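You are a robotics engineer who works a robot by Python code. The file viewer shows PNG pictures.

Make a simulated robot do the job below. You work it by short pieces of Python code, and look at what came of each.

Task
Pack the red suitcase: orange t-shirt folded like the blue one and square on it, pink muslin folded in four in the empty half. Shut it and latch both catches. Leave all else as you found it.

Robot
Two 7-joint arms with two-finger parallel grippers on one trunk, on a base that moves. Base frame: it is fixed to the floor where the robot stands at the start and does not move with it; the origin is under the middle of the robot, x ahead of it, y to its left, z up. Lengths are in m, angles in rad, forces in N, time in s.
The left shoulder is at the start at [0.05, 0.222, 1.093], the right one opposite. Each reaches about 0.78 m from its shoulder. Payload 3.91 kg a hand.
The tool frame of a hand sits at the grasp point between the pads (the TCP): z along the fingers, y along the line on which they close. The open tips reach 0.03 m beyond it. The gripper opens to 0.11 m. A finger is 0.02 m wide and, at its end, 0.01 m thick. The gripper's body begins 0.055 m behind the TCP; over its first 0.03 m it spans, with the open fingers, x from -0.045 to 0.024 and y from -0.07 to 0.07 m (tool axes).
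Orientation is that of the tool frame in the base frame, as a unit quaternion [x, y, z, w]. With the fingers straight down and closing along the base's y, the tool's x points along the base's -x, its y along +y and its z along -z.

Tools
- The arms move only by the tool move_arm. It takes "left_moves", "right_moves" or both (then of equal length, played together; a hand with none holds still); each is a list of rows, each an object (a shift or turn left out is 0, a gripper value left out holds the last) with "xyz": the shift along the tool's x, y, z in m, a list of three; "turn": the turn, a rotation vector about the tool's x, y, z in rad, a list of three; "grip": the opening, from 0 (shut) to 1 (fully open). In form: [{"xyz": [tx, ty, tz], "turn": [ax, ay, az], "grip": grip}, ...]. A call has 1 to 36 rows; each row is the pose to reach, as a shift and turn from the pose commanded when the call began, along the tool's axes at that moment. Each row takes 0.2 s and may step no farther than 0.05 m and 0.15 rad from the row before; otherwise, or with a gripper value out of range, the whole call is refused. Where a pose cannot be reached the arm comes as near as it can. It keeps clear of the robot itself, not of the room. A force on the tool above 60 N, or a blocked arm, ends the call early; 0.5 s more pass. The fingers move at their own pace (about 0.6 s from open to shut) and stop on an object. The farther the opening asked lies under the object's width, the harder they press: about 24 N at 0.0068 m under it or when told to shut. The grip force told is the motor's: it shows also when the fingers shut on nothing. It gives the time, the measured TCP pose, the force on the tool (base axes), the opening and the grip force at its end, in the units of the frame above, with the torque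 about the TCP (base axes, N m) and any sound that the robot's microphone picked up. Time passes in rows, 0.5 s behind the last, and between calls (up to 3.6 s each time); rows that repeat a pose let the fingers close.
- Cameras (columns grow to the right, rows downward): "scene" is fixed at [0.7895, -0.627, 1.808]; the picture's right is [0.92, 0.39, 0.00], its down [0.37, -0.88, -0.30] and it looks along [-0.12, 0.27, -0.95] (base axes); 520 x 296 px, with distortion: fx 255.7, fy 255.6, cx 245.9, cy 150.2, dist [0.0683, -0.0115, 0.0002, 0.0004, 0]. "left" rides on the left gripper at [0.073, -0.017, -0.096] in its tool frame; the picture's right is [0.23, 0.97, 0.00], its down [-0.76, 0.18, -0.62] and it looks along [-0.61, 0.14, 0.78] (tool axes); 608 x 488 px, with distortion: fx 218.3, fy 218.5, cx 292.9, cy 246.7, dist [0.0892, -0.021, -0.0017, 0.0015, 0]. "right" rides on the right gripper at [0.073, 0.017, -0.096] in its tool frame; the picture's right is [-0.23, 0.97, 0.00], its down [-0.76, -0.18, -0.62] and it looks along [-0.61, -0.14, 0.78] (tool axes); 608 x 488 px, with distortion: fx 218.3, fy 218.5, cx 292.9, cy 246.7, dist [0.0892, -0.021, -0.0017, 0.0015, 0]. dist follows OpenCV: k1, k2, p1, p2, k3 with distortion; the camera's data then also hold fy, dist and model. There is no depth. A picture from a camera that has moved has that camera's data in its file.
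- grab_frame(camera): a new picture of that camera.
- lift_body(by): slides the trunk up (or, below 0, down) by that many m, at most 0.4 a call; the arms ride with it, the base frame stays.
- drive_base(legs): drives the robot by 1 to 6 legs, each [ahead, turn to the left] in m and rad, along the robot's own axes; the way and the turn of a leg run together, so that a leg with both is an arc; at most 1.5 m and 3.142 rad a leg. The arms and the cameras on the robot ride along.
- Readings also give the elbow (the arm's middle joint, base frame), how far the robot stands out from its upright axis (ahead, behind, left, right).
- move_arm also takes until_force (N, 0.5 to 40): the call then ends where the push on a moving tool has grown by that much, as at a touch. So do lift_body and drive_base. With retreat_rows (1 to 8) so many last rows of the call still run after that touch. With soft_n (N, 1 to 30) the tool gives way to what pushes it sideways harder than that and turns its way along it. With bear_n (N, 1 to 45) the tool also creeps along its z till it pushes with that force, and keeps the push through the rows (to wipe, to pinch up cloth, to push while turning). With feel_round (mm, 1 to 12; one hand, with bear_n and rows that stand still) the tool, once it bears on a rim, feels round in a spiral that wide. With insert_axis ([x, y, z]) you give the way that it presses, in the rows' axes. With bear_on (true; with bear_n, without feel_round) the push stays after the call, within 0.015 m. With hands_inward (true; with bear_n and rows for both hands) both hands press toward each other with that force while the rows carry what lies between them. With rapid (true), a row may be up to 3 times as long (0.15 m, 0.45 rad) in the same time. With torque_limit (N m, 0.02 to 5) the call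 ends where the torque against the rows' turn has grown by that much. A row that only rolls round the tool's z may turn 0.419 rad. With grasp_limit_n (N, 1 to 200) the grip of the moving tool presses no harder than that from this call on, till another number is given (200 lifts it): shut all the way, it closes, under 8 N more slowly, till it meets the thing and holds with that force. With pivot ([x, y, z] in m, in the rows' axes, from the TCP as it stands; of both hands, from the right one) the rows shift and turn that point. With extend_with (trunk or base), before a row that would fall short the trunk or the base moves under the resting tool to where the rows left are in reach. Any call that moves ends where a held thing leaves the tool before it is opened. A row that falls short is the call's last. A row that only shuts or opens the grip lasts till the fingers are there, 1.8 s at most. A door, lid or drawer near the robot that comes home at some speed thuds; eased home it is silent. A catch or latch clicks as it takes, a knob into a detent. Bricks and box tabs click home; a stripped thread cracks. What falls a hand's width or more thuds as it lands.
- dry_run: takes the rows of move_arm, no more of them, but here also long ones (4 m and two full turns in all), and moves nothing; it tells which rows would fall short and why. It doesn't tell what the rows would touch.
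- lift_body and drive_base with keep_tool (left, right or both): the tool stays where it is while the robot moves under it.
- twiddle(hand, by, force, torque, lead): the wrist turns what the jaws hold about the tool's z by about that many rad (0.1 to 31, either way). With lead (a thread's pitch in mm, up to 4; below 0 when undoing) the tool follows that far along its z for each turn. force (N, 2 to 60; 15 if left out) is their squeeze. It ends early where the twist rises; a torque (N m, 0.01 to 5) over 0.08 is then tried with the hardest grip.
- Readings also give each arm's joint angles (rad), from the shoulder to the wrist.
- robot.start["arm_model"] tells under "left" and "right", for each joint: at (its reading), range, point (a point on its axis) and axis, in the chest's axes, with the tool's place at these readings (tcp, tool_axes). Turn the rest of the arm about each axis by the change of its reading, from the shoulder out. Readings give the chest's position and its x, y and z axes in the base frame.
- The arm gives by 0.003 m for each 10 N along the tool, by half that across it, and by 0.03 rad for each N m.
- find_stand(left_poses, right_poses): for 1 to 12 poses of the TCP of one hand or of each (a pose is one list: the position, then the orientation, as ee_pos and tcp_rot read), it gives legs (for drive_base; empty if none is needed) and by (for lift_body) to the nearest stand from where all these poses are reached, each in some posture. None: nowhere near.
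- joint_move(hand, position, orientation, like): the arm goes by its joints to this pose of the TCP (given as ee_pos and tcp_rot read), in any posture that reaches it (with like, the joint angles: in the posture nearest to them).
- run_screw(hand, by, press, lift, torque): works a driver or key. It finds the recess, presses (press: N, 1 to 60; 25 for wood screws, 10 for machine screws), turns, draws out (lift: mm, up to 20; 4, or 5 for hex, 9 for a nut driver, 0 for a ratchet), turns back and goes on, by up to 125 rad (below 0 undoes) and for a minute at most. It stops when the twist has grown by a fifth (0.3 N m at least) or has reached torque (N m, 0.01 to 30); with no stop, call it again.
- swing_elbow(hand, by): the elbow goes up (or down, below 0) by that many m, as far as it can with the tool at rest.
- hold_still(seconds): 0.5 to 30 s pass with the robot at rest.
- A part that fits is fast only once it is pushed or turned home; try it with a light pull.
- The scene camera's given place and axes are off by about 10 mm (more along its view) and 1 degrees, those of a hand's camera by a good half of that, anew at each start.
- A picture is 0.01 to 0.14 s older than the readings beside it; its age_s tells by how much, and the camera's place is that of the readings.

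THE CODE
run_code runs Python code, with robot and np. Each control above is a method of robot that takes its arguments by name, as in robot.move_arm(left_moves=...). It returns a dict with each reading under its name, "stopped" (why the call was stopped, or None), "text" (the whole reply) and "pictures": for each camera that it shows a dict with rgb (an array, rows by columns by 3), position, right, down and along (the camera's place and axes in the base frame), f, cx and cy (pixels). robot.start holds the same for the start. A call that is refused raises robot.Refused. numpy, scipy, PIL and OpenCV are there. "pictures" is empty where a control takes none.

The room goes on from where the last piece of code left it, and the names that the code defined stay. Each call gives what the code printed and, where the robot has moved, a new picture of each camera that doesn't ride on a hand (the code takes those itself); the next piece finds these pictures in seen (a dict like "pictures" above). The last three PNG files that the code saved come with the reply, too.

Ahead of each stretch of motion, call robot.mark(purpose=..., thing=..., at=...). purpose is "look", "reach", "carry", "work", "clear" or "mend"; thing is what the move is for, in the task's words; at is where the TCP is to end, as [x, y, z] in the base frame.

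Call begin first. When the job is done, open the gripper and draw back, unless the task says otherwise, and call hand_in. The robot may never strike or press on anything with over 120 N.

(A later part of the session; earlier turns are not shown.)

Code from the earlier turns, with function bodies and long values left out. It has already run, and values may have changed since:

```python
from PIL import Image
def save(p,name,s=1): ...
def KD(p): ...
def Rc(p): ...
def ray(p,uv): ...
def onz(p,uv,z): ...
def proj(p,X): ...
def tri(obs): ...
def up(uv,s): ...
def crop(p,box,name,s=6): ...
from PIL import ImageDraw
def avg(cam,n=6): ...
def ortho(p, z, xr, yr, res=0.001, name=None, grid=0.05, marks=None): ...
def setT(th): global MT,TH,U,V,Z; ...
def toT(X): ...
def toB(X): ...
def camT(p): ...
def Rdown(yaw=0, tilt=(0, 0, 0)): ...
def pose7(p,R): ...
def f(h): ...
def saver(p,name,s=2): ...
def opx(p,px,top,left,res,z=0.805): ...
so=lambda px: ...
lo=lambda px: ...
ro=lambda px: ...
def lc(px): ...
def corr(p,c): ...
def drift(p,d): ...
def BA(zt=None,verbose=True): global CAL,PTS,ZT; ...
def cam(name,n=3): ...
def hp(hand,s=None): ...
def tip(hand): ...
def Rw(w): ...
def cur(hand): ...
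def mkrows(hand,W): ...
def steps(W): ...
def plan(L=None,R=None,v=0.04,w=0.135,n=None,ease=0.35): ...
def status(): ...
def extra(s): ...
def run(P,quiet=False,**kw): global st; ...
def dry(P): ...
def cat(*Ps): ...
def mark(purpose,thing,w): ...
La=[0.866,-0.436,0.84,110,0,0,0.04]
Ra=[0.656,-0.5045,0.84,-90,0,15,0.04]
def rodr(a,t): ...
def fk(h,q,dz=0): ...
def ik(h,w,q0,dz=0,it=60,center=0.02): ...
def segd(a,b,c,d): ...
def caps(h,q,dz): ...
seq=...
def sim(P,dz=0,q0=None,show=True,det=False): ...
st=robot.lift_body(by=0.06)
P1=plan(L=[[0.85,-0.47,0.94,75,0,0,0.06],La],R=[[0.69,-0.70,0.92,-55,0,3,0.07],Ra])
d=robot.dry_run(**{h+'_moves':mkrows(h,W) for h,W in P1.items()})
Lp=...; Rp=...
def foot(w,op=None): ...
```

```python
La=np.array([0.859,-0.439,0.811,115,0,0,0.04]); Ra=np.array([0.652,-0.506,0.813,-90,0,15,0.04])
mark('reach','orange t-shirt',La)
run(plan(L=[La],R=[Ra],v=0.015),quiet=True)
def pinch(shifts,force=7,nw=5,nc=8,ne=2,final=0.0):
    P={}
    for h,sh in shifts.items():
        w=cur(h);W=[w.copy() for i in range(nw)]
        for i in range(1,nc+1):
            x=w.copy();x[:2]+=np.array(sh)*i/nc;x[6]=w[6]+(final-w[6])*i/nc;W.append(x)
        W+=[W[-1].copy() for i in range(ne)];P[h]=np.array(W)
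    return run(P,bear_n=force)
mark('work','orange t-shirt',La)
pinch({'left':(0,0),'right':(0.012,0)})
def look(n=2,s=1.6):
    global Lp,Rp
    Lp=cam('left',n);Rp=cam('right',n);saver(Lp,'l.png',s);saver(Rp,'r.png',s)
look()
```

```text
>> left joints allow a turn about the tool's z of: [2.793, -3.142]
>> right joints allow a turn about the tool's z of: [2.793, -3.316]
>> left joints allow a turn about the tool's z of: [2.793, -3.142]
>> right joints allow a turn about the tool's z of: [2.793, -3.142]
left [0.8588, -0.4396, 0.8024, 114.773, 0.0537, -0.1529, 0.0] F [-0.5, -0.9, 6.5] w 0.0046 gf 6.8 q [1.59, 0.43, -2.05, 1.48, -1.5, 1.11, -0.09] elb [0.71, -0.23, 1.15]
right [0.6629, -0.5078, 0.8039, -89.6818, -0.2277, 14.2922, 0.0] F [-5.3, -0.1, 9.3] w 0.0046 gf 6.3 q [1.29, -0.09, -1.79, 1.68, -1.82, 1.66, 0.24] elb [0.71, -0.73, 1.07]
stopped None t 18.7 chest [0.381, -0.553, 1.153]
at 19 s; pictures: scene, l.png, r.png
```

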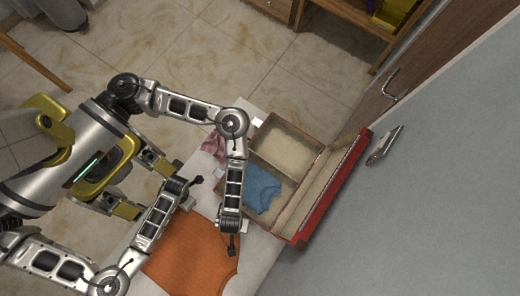

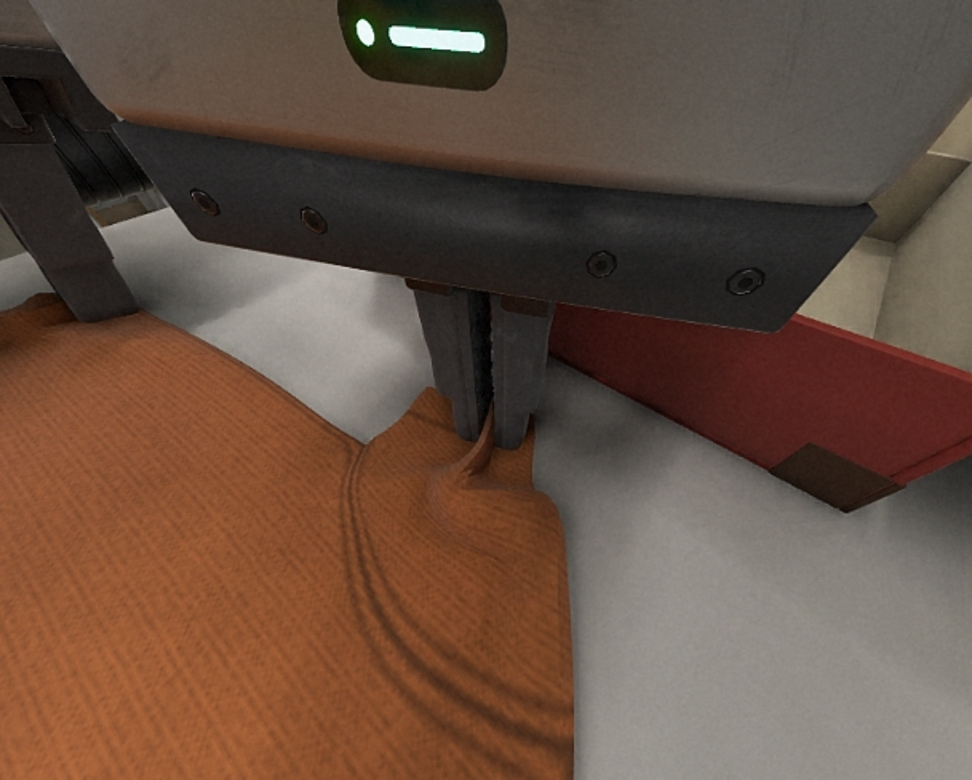

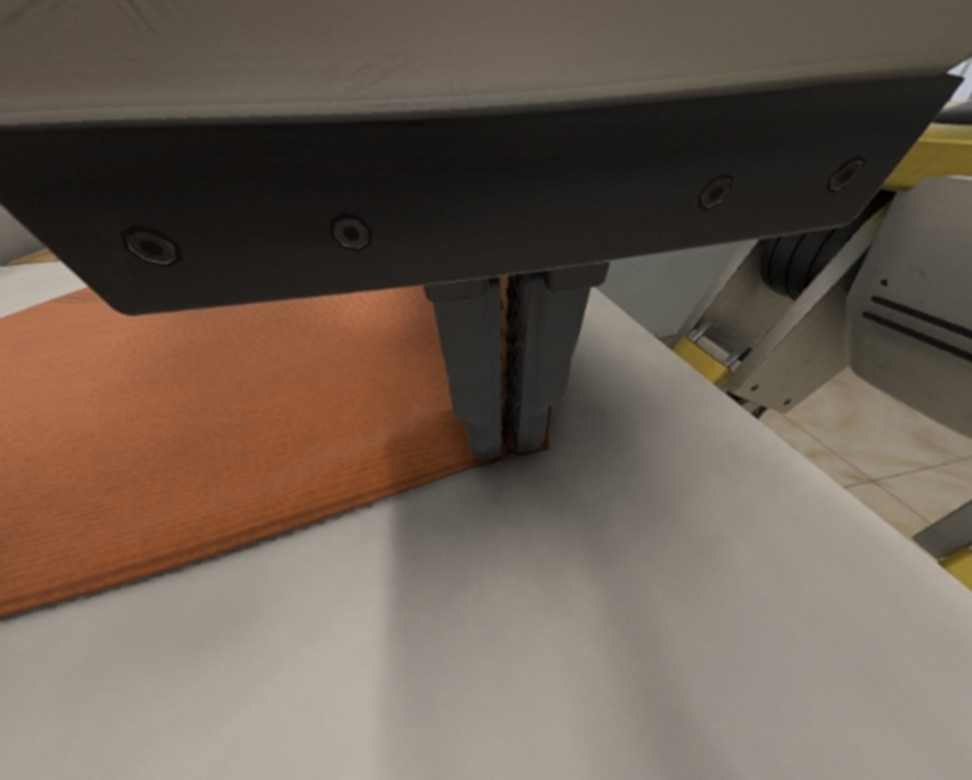

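```python
P=plan(L=[[0.860,-0.462,0.845,110,0,0,0],[0.861,-0.505,0.885,103,0,0,0],[0.862,-0.556,0.902,97,0,0,0]],
       R=[[0.663,-0.517,0.821,-90,0,5,0],[0.663,-0.535,0.836,-90,0,-7,0],[0.663,-0.556,0.842,-90,0,-20,0]],v=0.02)
sim(P)
mark('work','orange t-shirt',P['left'][-1])
run(P);look()
```

```text
N 9 {'left': (0.0, 0), 'right': (0.0, 0)} gap 0.049 0 {'left': [1.63, 0.17, -1.76, 1.33, -1.47, 1.41, -0.29], 'right': [1.32, 0.55, -1.74, 2.23, -1.97, 1.12, 0.15]}
>> left joints allow a turn about the tool's z of: [2.618, -3.491]
>> right joints allow a turn about the tool's z of: [3.491, -4.014]
left [0.8625, -0.5555, 0.8986, 97.0052, -0.1889, 0.13, 0.0] F [1.8, -1.6, -0.9] w 0.0046 gf 6.6 q [1.7, 0.15, -1.88, 1.34, -1.37, 1.32, -0.3] elb [0.73, -0.31, 1.19]
right [0.6649, -0.5575, 0.8397, -90.197, -0.2557, -19.7116, 0.0] F [-2.4, 0.8, -1.8] w 0.0046 gf 5.5 q [1.23, 0.56, -1.66, 2.23, -2.0, 1.2, 0.12] elb [0.68, -0.92, 1.06]
stopped None t 20.9 chest [0.382, -0.552, 1.153]
at 21 s; pictures: scene, l.png, r.png
```

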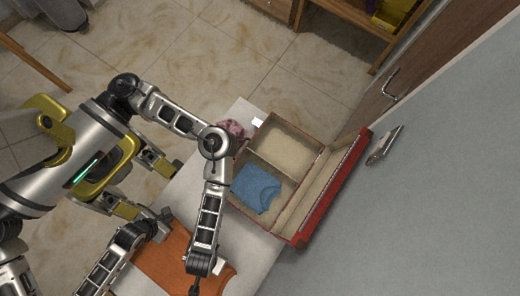

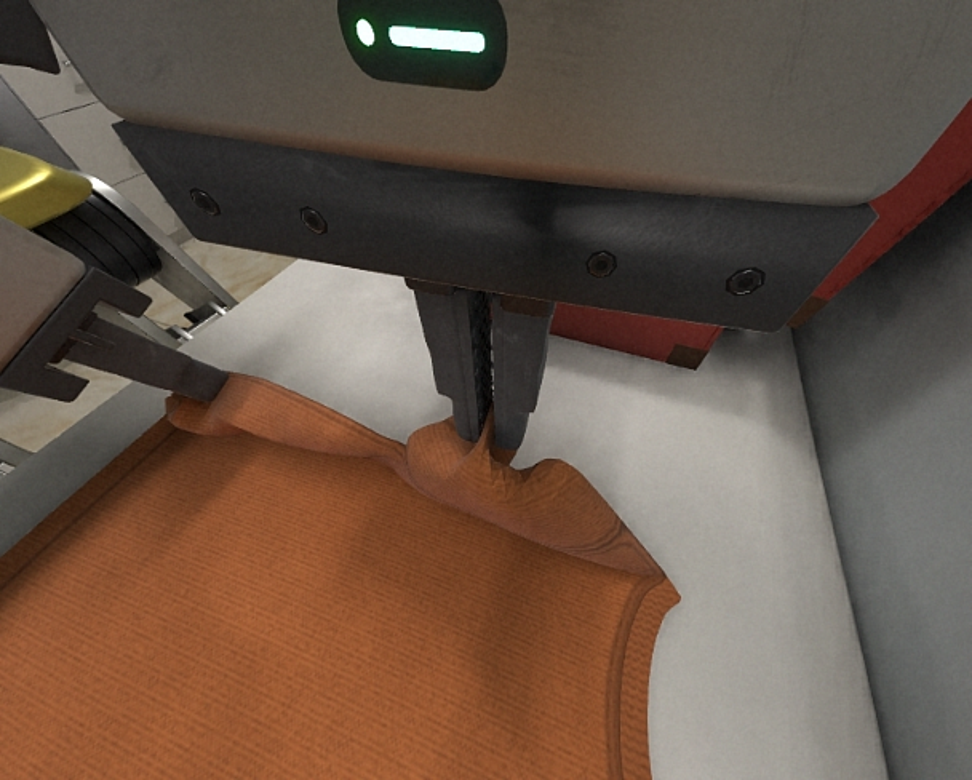

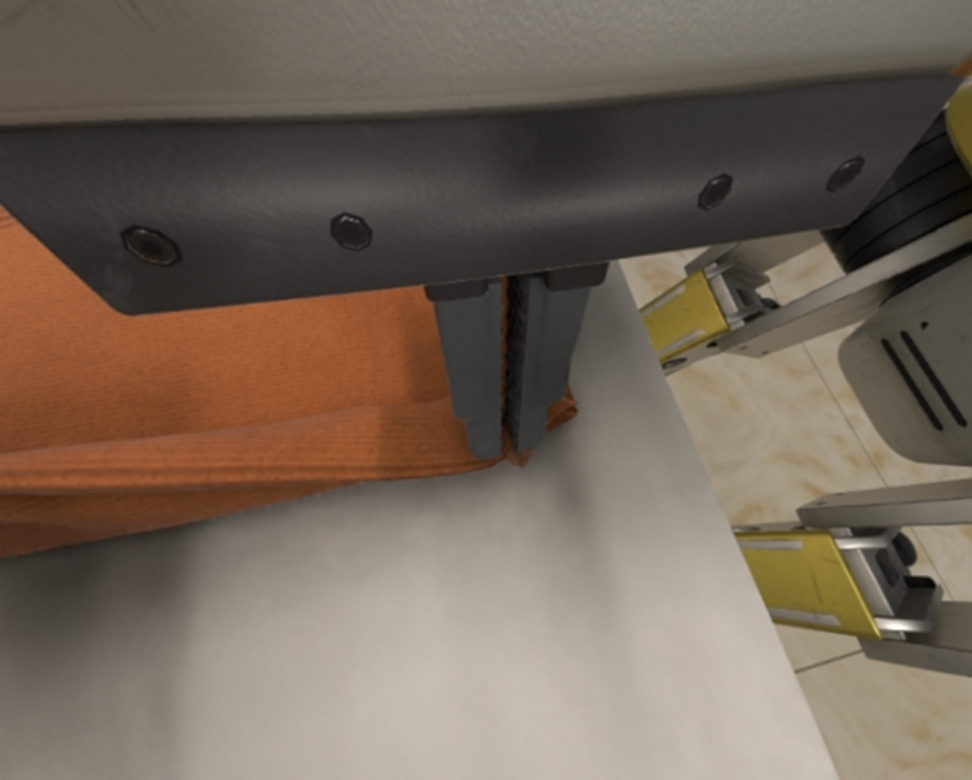

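```python
P=plan(L=[[0.863,-0.60,0.885,92,0,0,0],[0.863,-0.635,0.853,87,0,0,0],[0.863,-0.652,0.826,85,0,-3,0]],
       R=[[0.660,-0.570,0.838,-90,0,-33,0],[0.657,-0.582,0.830,-90,0,-46,0],[0.655,-0.588,0.822,-90,0,-56,0]],v=0.02)
sim(P);dry(P)
run(P);look()
ortho(Rp,0.808,(0.58,1.0),(-0.8,-0.42),0.0005,'o.png',grid=0.02)
```

```text
N 8 {'left': (0.0, 7), 'right': (0.0, 3)} gap 0.072 0 {'left': [1.44, -0.25, -1.81, 0.82, -1.55, 1.38, -0.57], 'right': [0.85, 1.04, -1.6, 2.18, -1.55, 0.42, -0.86]}
8 rows: every row is in reach
>> left joints allow a turn about the tool's z of: [2.443, -3.665]
>> right joints allow a turn about the tool's z of: [6.283, -2.094]
left [0.8629, -0.6512, 0.8257, 85.2552, 0.0842, -3.0826, 0.0] F [0.1, -0.7, -0.1] w 0.0046 gf 6.7 q [1.5, -0.26, -1.92, 0.82, -1.42, 1.33, -0.57] elb [0.71, -0.43, 1.12]
right [0.6545, -0.5875, 0.8213, -90.5435, -0.2477, -55.9128, 0.0] F [0.8, -0.7, -0.9] w 0.0046 gf 5.7 q [0.97, 1.03, -1.74, 2.18, -1.53, 0.35, -0.84] elb [0.57, -1.02, 1.05]
stopped None t 23.1 chest [0.382, -0.552, 1.153]
at 23 s; pictures: scene, l.png, r.png, o.png
```

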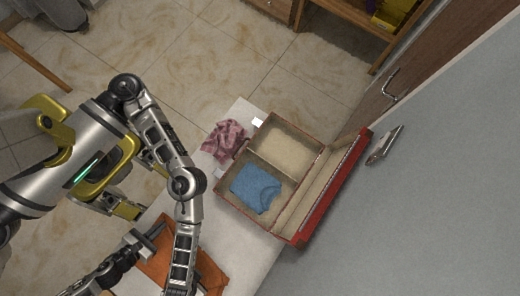

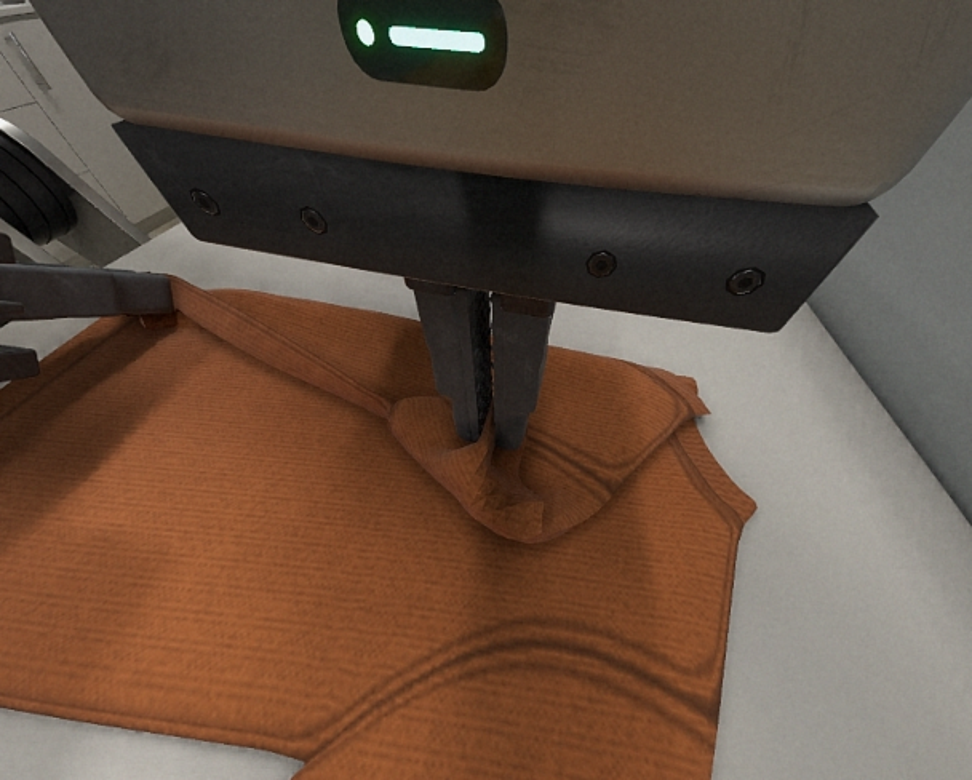

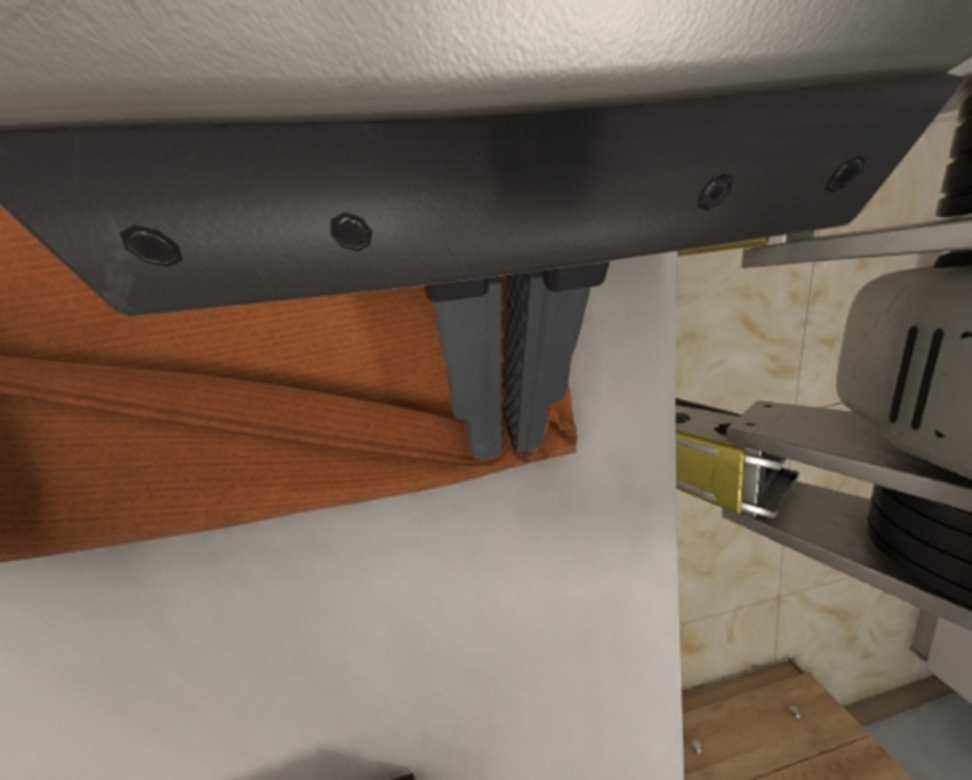

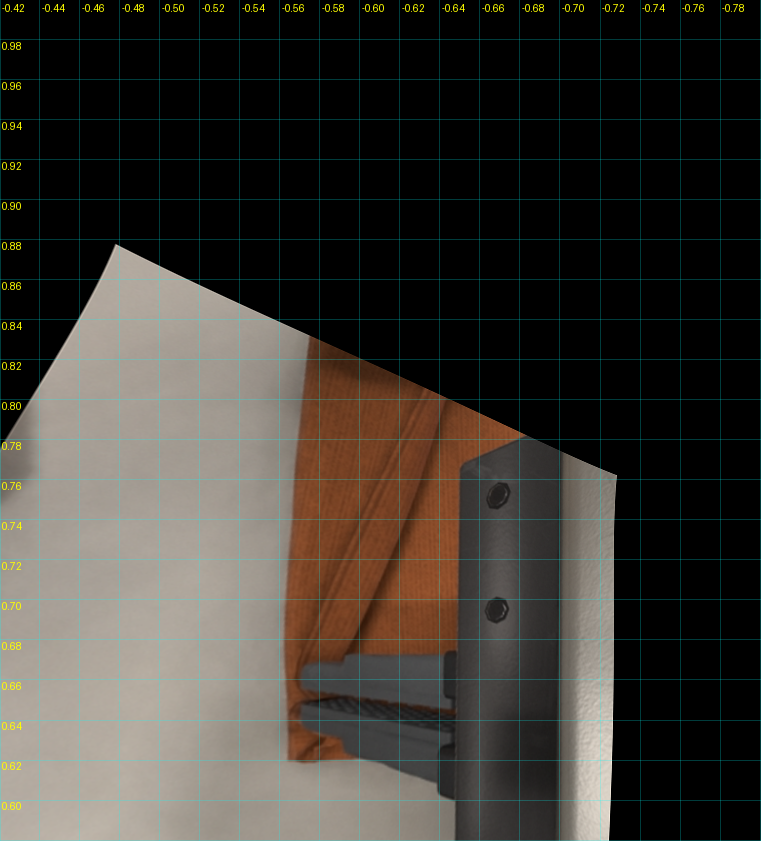

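```python
ortho(Lp,0.806,(0.58,1.04),(-0.88,-0.46),0.00045,'o.png',grid=0.02)
Sp=cam('scene',4);ortho(Sp,0.808,(0.58,1.04),(-0.88,-0.46),0.0006,'o2.png',grid=0.02)
```

```text
at 23 s; pictures: o.png, o2.png
```

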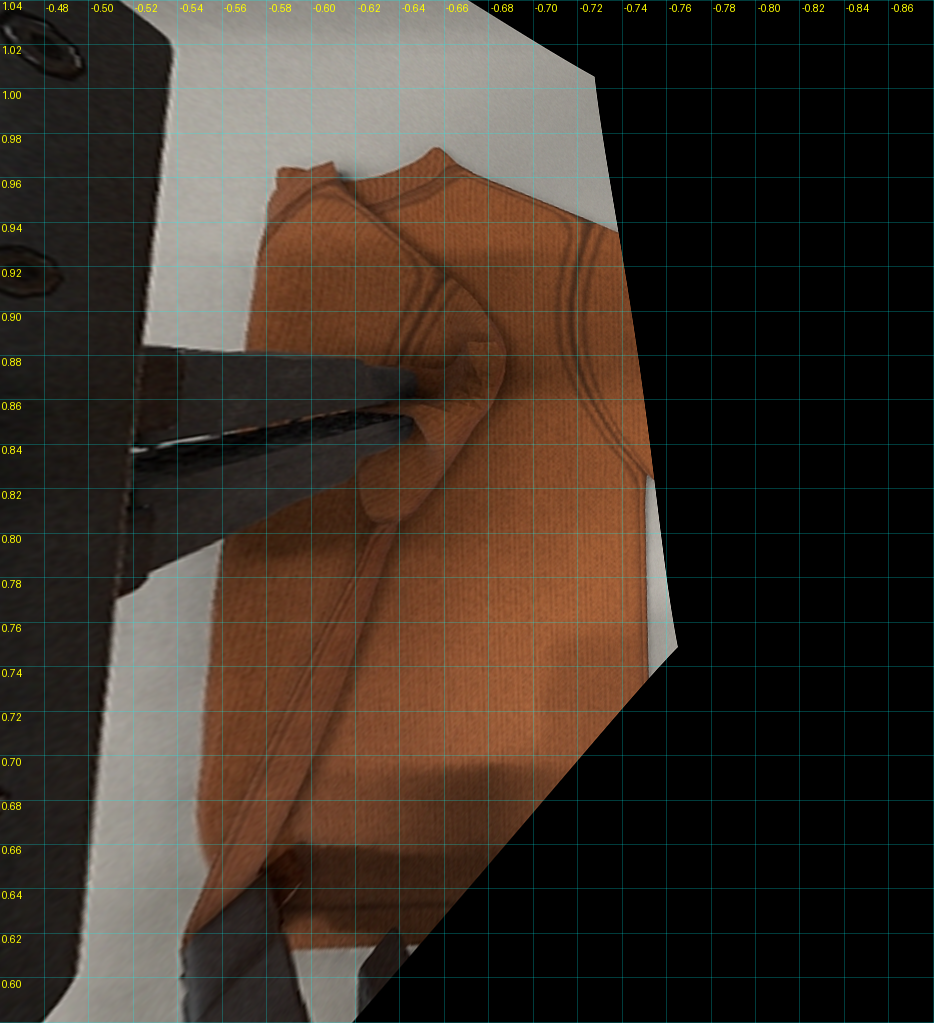

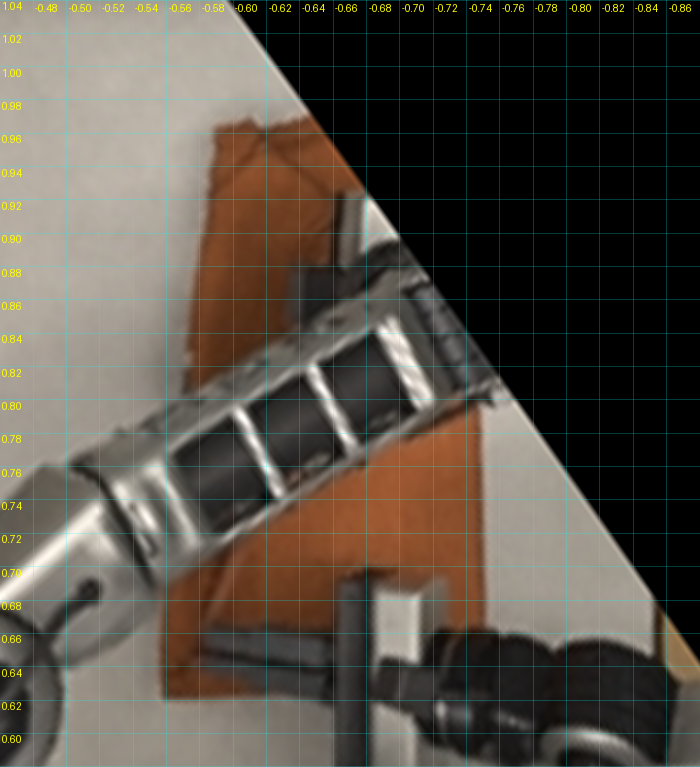

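```python
P=plan(L=[[0.865,-0.60,0.872,92,0,0,0],[0.868,-0.535,0.89,97,0,0,0],[0.870,-0.478,0.862,100,0,0,0]],
       R=[[0.657,-0.568,0.832,-90,0,-48,0],[0.659,-0.545,0.834,-90,0,-39,0],[0.660,-0.522,0.826,-90,0,-30,0]],v=0.025)
sim(P)
mark('mend','orange t-shirt',P['left'][-1])
run(P);look(s=1.3)
ortho(Lp,0.806,(0.58,1.04),(-0.88,-0.40),0.0006,'o.png',grid=0.02)
```

```text
N 9 {'left': (0.0, 0), 'right': (0.0, 4)} gap 0.076 0 {'left': [1.57, 0.38, -1.8, 1.45, -1.54, 1.34, -0.32], 'right': [1.03, 0.57, -1.57, 2.19, -2.13, 1.07, 0.04]}
>> left joints allow a turn about the tool's z of: [2.618, -3.491]
>> right joints allow a turn about the tool's z of: [3.665, -4.363]
left [0.8702, -0.4784, 0.8615, 99.7658, 0.0665, -0.3173, 0.0] F [0.1, -0.4, -0.4] w 0.0046 gf 6.8 q [1.67, 0.34, -1.96, 1.44, -1.43, 1.24, -0.33] elb [0.72, -0.25, 1.17]
right [0.6594, -0.5219, 0.8258, -89.7256, 0.082, -29.9013, 0.0] F [-1.1, -2.9, -2.1] w 0.0046 gf 6.2 q [1.14, 0.56, -1.68, 2.19, -2.11, 0.99, 0.1] elb [0.67, -0.92, 1.04]
stopped None t 25.3 chest [0.382, -0.552, 1.153]
at 25 s; pictures: scene, l.png, r.png, o.png
```

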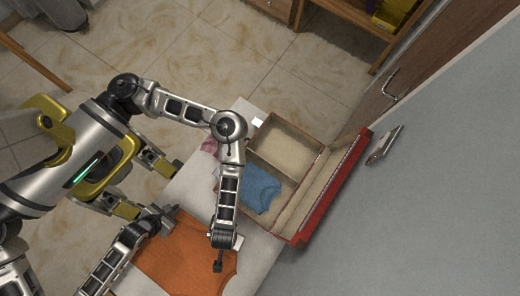

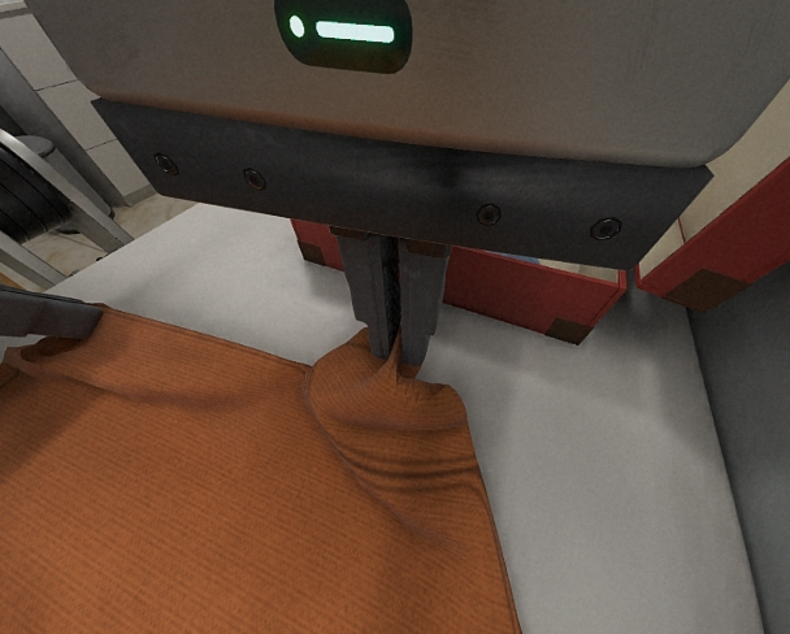

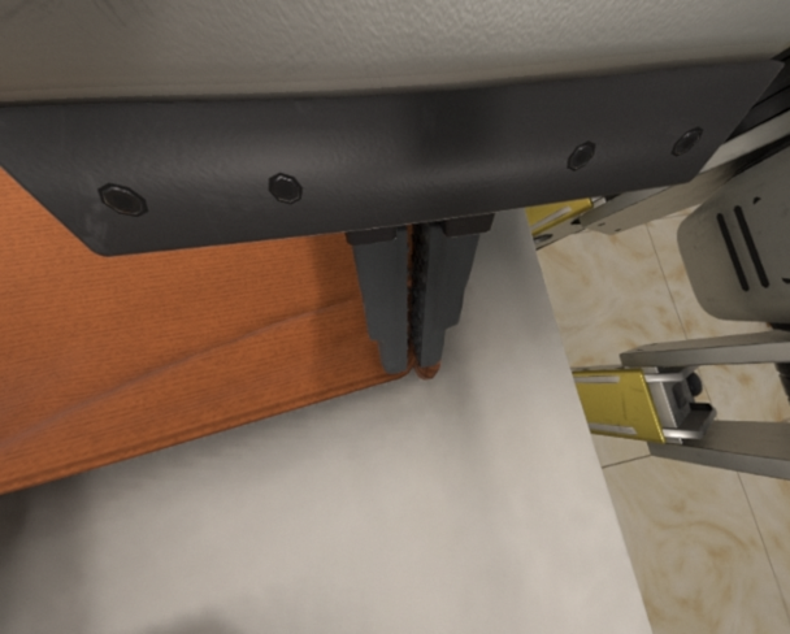

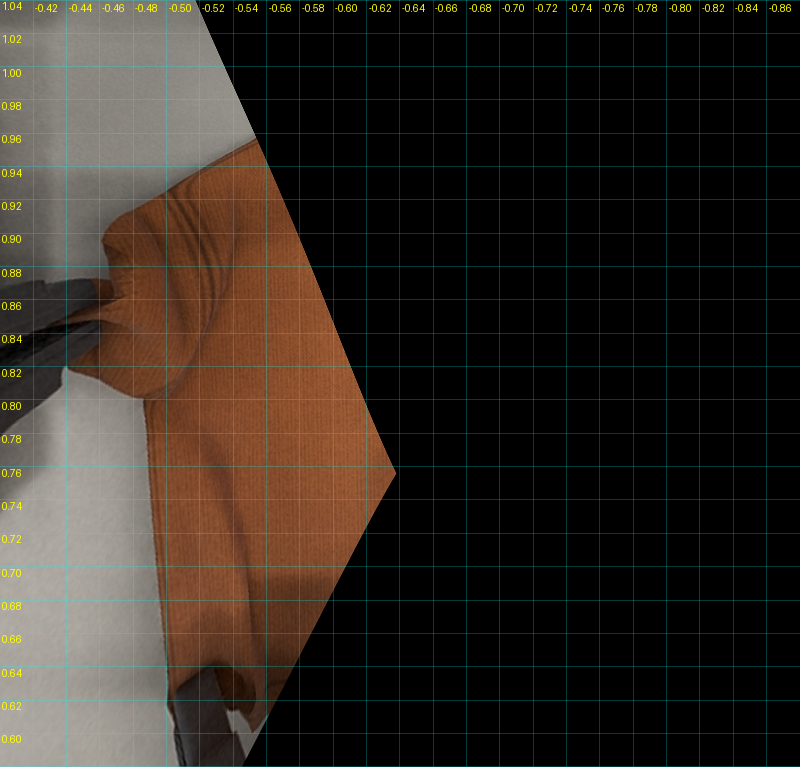

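```python
P=plan(L=[[0.874,-0.52,0.872,100,0,-4,0],[0.878,-0.56,0.862,100,0,-10,0],[0.881,-0.588,0.836,100,0,-15,0]],
       R=[[0.658,-0.537,0.828,-90,0,-41,0],[0.656,-0.552,0.828,-90,0,-52,0],[0.655,-0.563,0.823,-90,0,-60,0]],v=0.02)
sim(P);dry(P)
mark('work','orange t-shirt',P['left'][-1])
run(P);look(s=1.3)
Sp=cam('scene',3)
def multi(ps,z,xr,yr,res,name,grid=0.02,marks=None):
    ims=[]
    for p in ps:
        ortho(p,z,xr,yr,res,'/tmp/_t.png',grid=grid,marks=marks);ims.append(np.array(Image.open('/tmp/_t.png')))
    Image.fromarray(np.hstack(ims)).save(name)
multi([Lp,Rp,Sp],0.808,(0.58,1.02),(-0.78,-0.48),0.00055,'o.png')
```

```text
N 8 {'left': (0.0001, 7), 'right': (0.0, 2)} gap 0.093 7 {'left': [1.48, -0.22, -1.88, 0.79, -1.56, 1.53, -0.36], 'right': [0.85, 0.97, -1.63, 2.14, -1.5, 0.34, -0.91]}
8 rows: every row is in reach
>> left joints allow a turn about the tool's z of: [2.618, -3.316]
>> right joints allow a turn about the tool's z of: [6.283, -2.094]
left [0.8806, -0.5887, 0.8365, 100.1416, -0.138, -14.5669, 0.0] F [-1.1, -0.7, 0.6] w 0.0046 gf 7.0 q [1.54, -0.24, -2.0, 0.8, -1.42, 1.46, -0.35] elb [0.72, -0.42, 1.14]
right [0.6557, -0.5633, 0.8236, -90.1644, -0.5533, -59.9626, 0.0] F [-0.1, 0.5, -2.0] w 0.0046 gf 6.0 q [1.0, 0.96, -1.8, 2.15, -1.45, 0.25, -0.92] elb [0.58, -1.01, 1.05]
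stopped None t 27.4 chest [0.382, -0.552, 1.152]
at 27 s; pictures: scene, r.png, _t.png, o.png
```

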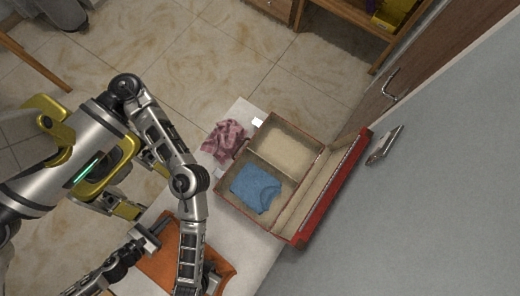

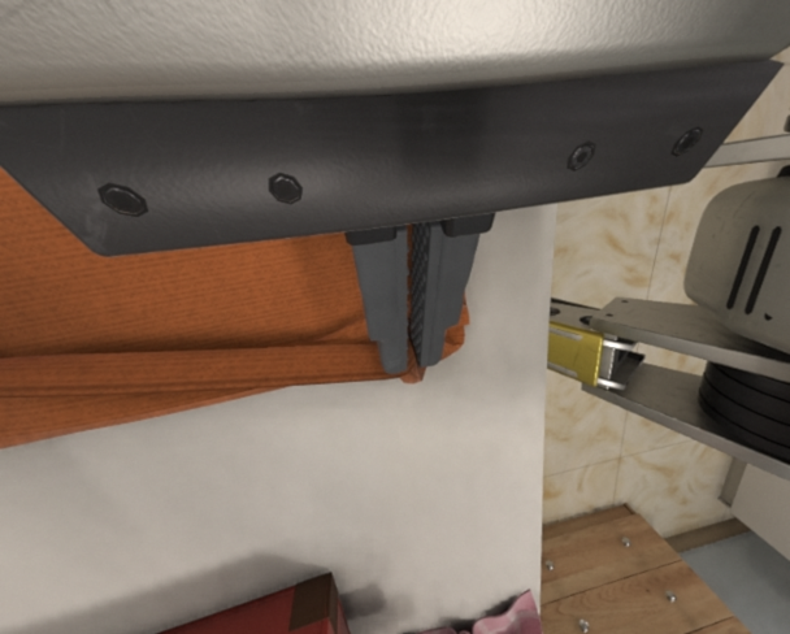

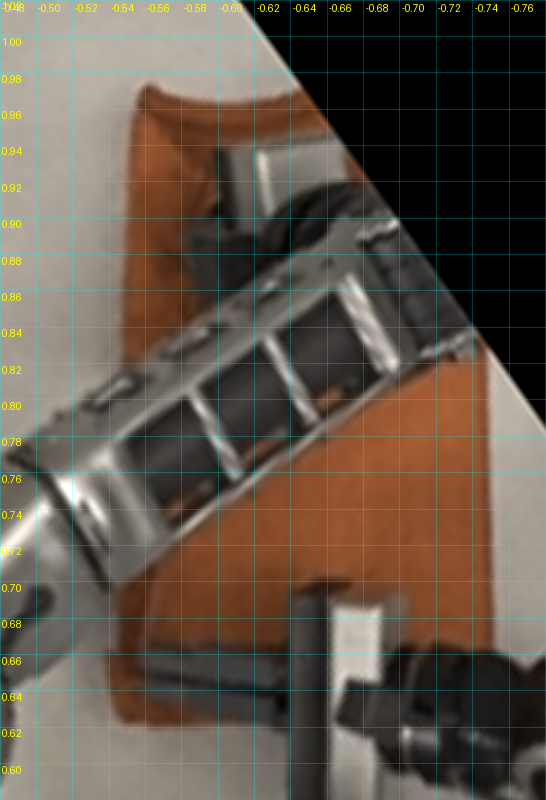

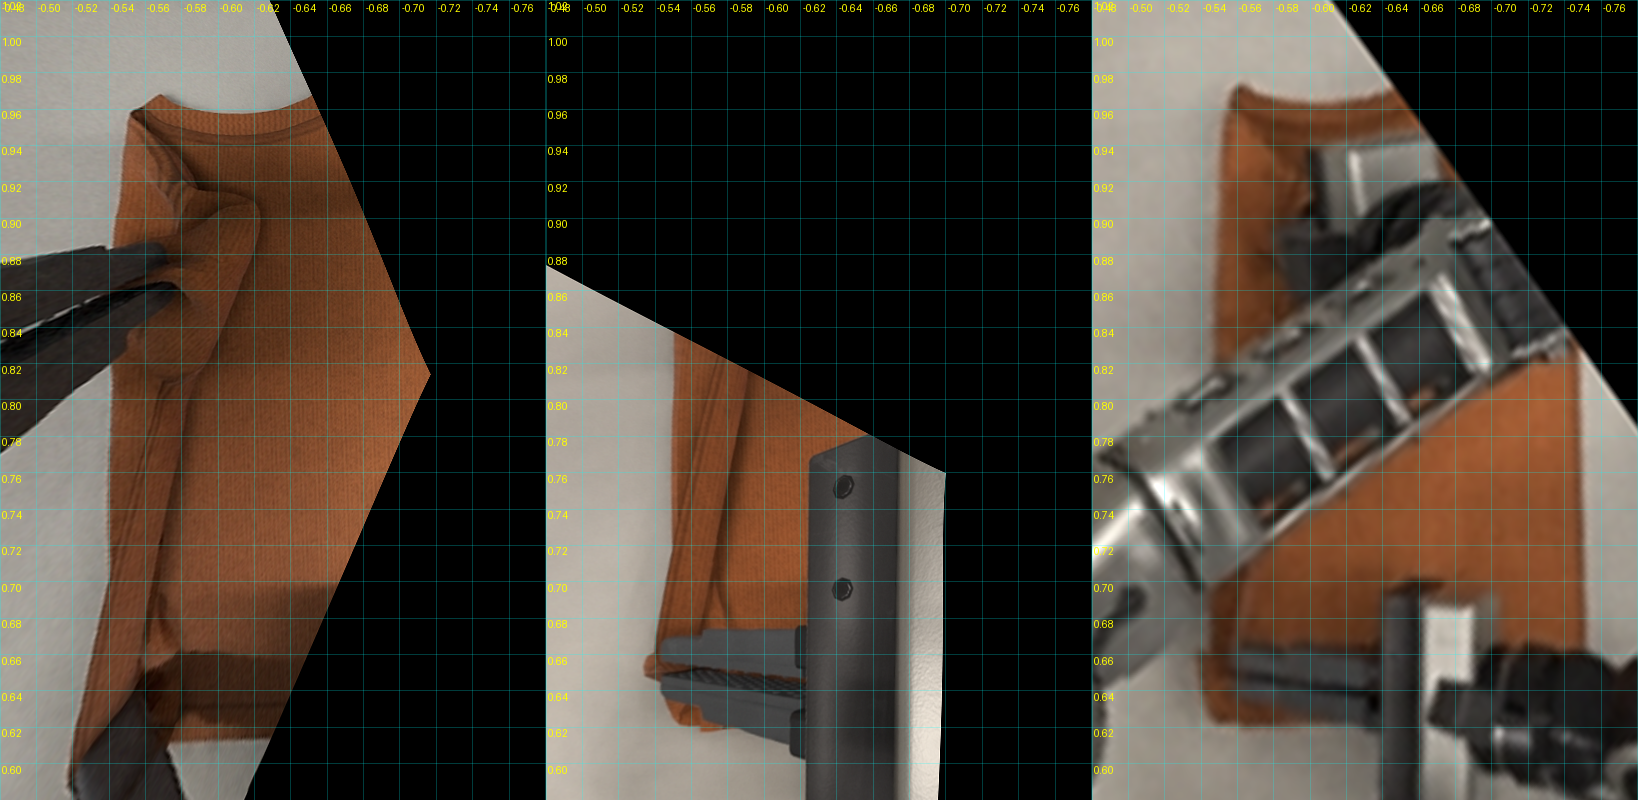

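```python
P0=plan(L=[[0.881,-0.592,0.828,100,0,-15,0.0]],R=[[0.655,-0.574,0.820,-90,0,-60,0.0]],n=2)
run(P0,quiet=True) if False else None
W={'left':np.array([[0.881,-0.590,0.832,100,0,-15,0.0],[0.881,-0.592,0.829,100,0,-15,0.012],[0.881,-0.594,0.829,100,0,-15,0.028],[0.881,-0.598,0.831,100,0,-14,0.036],[0.880,-0.606,0.840,100,0,-12,0.036],[0.876,-0.612,0.860,99,0,-8,0.036],[0.865,-0.612,0.890,97,0,-3,0.036],[0.845,-0.605,0.920,94,0,0,0.036],[0.835,-0.60,0.935,92,0,0,0.036]]),
   'right':np.array([[0.655,-0.570,0.821,-90,0,-60,0.0],[0.655,-0.574,0.820,-90,0,-60,0.012],[0.655,-0.577,0.820,-90,0,-60,0.028],[0.655,-0.583,0.821,-90,0,-60,0.036],[0.655,-0.598,0.826,-90,0,-58,0.036],[0.657,-0.625,0.84,-90,0,-52,0.036],[0.662,-0.66,0.862,-90,0,-45,0.036],[0.67,-0.695,0.885,-90,0,-38,0.036],[0.676,-0.715,0.90,-90,0,-34,0.036]])}
sim(W)
mark('clear','orange t-shirt',W['left'][-1])
run(W);look(s=1.3);Sp=cam('scene',3)
def multi(ps,z,xr,yr,res,name,grid=0.02,marks=None):
    ims=[]
    for p in ps:
        ortho(p,z,xr,yr,res,'/tmp/_t.bmp',grid=grid,marks=marks);ims.append(np.array(Image.open('/tmp/_t.bmp')))
    Image.fromarray(np.hstack(ims)).save(name)
multi([Lp,Rp,Sp],0.808,(0.58,1.02),(-0.80,-0.46),0.0006,'o.png')
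```

```text
N 9 {'left': (0.0001, 2), 'right': (0.0, 0)} gap 0.094 1 {'left': [1.66, 0.07, -1.68, 1.35, -1.46, 1.49, -0.26], 'right': [1.22, 1.37, -1.49, 2.35, -1.42, 0.96, -0.74]}
>> left joints allow a turn about the tool's z of: [2.618, -3.665]
>> right joints allow a turn about the tool's z of: [3.665, -2.094]
left [0.8362, -0.5992, 0.9362, 91.971, 0.1828, -0.1381, 0.036] F [0.7, -1.1, -1.2] w 0.0359 gf 0.0 q [1.77, 0.05, -1.84, 1.34, -1.31, 1.38, -0.29] elb [0.73, -0.34, 1.21]
right [0.6769, -0.7153, 0.8995, -89.5296, 0.4339, -34.3481, 0.036] F [-1.1, -0.5, -2.6] w 0.0357 gf 0.1 q [1.36, 1.37, -1.64, 2.34, -1.39, 0.93, -0.77] elb [0.5, -1.06, 1.14]
stopped None t 29.7 chest [0.382, -0.552, 1.153]
at 30 s; pictures: scene, l.png, r.png, o.png
```

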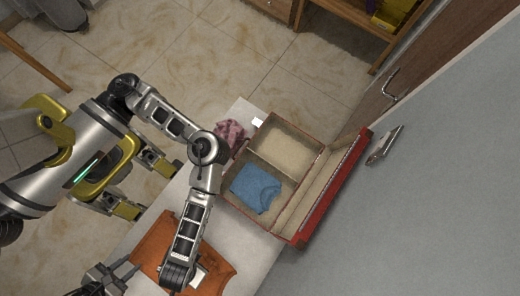

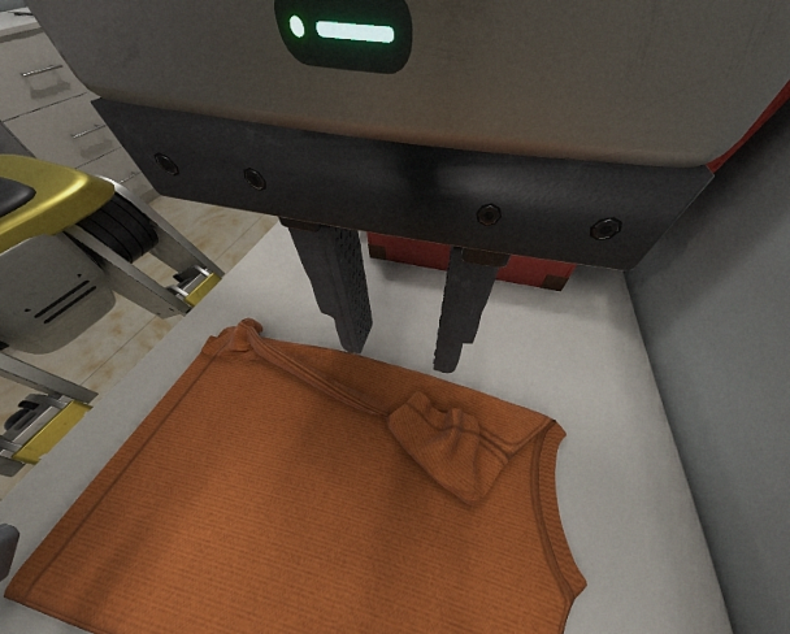

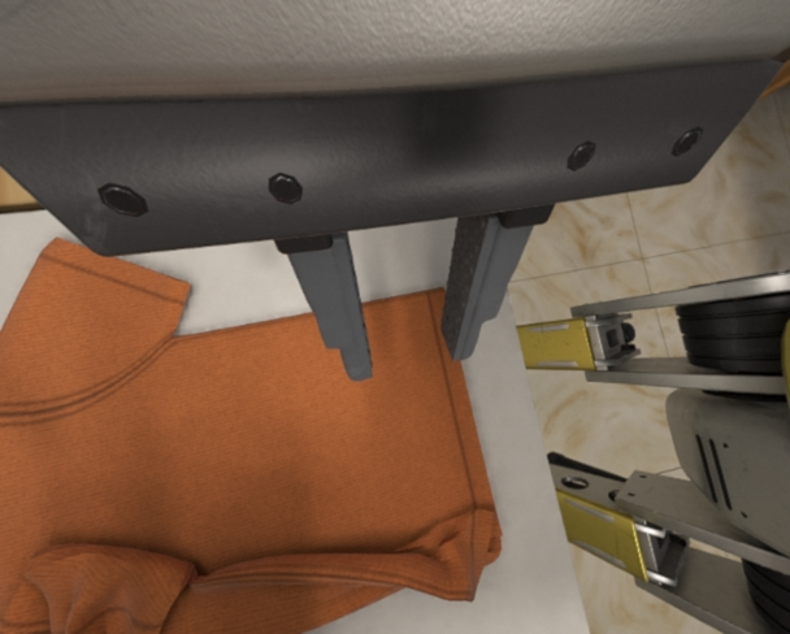

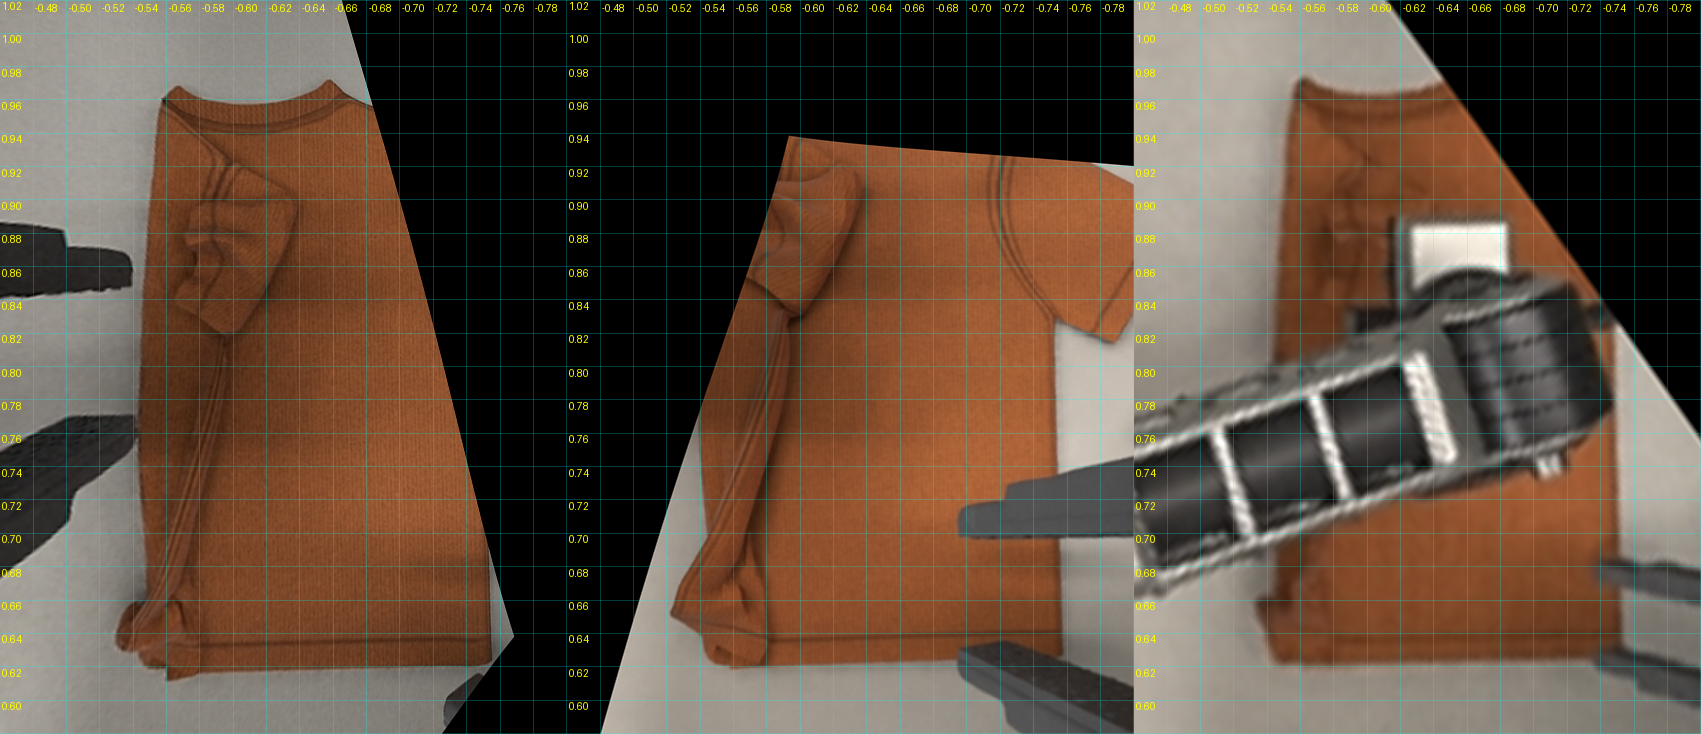

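```python
def zoom(p,X,half=40,s=8,marks=None):
    c=proj(p,np.array(X,float));x0,y0=int(round(c[0]))-half,int(round(c[1]))-half
    im=Image.fromarray(p['rgb']).crop((x0,y0,x0+2*half,y0+2*half)).resize((2*half*s,2*half*s),Image.BICUBIC)
    if marks is not None:
        d=ImageDraw.Draw(im)
        for m in marks:
            u=(proj(p,np.array(m,float))-[x0,y0]+0.5)*s;d.ellipse([u[0]-4,u[1]-4,u[0]+4,u[1]+4],outline=(0,255,0),width=2)
    return np.array(im),(lambda px,x0=x0,y0=y0:np.array([x0,y0])+(np.array(px,float)+.5)/s-.5)
Lp=cam('left',6);Rp=cam('right',6)
a,fa=zoom(Lp,[0.66,-0.56,0.815],40,10);b,fb=zoom(Rp,[0.66,-0.56,0.815],50,8)
Image.fromarray(np.hstack([a,b])).save('z.png')
print(Lp['position'],Rp['position'])
```

```text
[ 0.8591 -0.6743  1.0664] [ 0.6954 -0.7266  1.0413]
at 30 s; pictures: z.png
```

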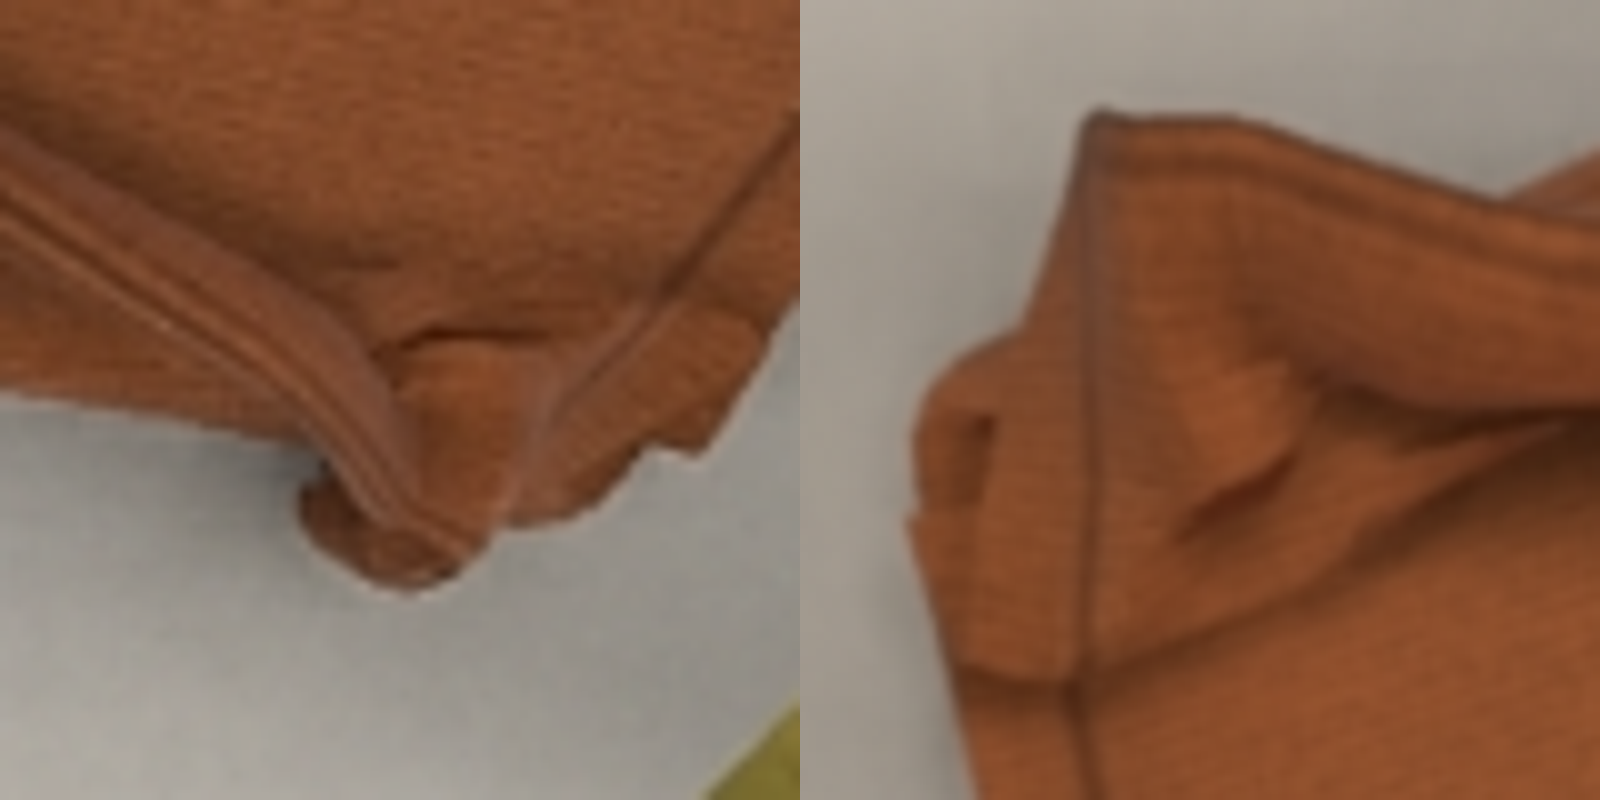

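```python
print(tri([(Lp,fa((470,560))),(Rp,fb((298,120)))]))
print(tri([(Lp,fa((655,300))),(Rp,fb((272,680)))]))
print(tri([(Lp,fa((765,335))),(Rp,fb((150,665)))]))
print(tri([(Lp,fa((700,455))),(Rp,fb((110,520)))]))
for z in(0.815,0.825,0.835):
    print(z,onz(Lp,[fa(x) for x in((0,150),(150,265),(300,385),(400,500))],z)[:,:2].round(3).tolist(),onz(Rp,[fb(x) for x in((799,220),(690,205),(450,120))],z)[:,:2].round(3).tolist())
```

```text
(array([ 0.6592, -0.5537,  0.8422]), [array([0.1, 0.7]), array([0.8, 1.4])])
(array([ 0.6362, -0.5808,  0.8102]), [array([-0. , -0.7]), array([-0.6, -1. ])])
(array([ 0.6234, -0.5803,  0.8155]), [array([0. , 0.3]), array([0.3, 0.4])])
(array([ 0.6227, -0.5652,  0.8189]), [array([-0.1, -0.4]), array([-0.4, -0.7])])
0.815 [[0.728, -0.581], [0.702, -0.571], [0.674, -0.56], [0.651, -0.547]] [[0.709, -0.555], [0.697, -0.55], [0.671, -0.534]]
0.825 [[0.734, -0.584], [0.709, -0.575], [0.682, -0.564], [0.659, -0.552]] [[0.708, -0.563], [0.697, -0.558], [0.672, -0.542]]
0.835 [[0.739, -0.588], [0.715, -0.579], [0.689, -0.569], [0.668, -0.557]] [[0.708, -0.57], [0.697, -0.566], [0.673, -0.551]]
at 30 s; pictures: none, as the robot has not moved
```

```python
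P=plan(L=[[0.775,-0.555,0.93,125,0,2,0.04],[0.69,-0.553,0.90,165,0,6,0.04],[0.668,-0.560,0.862,180,0,8,0.04]],
       R=[[0.74,-0.79,0.905,-115,0,-24,0.034],[0.82,-0.81,0.90,-155,0,-12,0.032],[0.865,-0.805,0.87,-180,0,-4,0.03]])
sim(P);dry(P)
mark('mend','orange t-shirt',P['left'][-1])
run(P);look(s=1.5)
```

```text
N 15 {'left': (0.0, 14), 'right': (0.0, 0)} gap 0.104 1 {'left': [1.6, 0.33, -1.86, 2.14, -1.75, 1.18, 1.85], 'right': [1.44, 0.87, -1.6, 1.57, -1.6, 1.4, 0.7]}
15 rows: every row is in reach
>> left joints allow a turn about the tool's z of: [4.887, -1.047]
>> right joints allow a turn about the tool's z of: [2.269, -3.665]
left [0.6678, -0.561, 0.8614, 180.0775, 0.3034, 7.8969, 0.04] F [1.9, -1.8, -0.4] w 0.0389 gf 0.1 q [1.8, 0.24, -2.05, 2.14, -1.65, 0.96, 1.88] elb [0.72, -0.28, 1.21]
right [0.8645, -0.8049, 0.8691, -180.35, 0.232, -3.8955, 0.03] F [-1.9, -0.3, 0.8] w 0.0297 gf 0.1 q [1.54, 0.86, -1.74, 1.57, -1.53, 1.33, 0.7] elb [0.64, -0.99, 1.14]
stopped None t 33.1 chest [0.382, -0.552, 1.154]
at 33 s; pictures: scene, l.png, r.png
```

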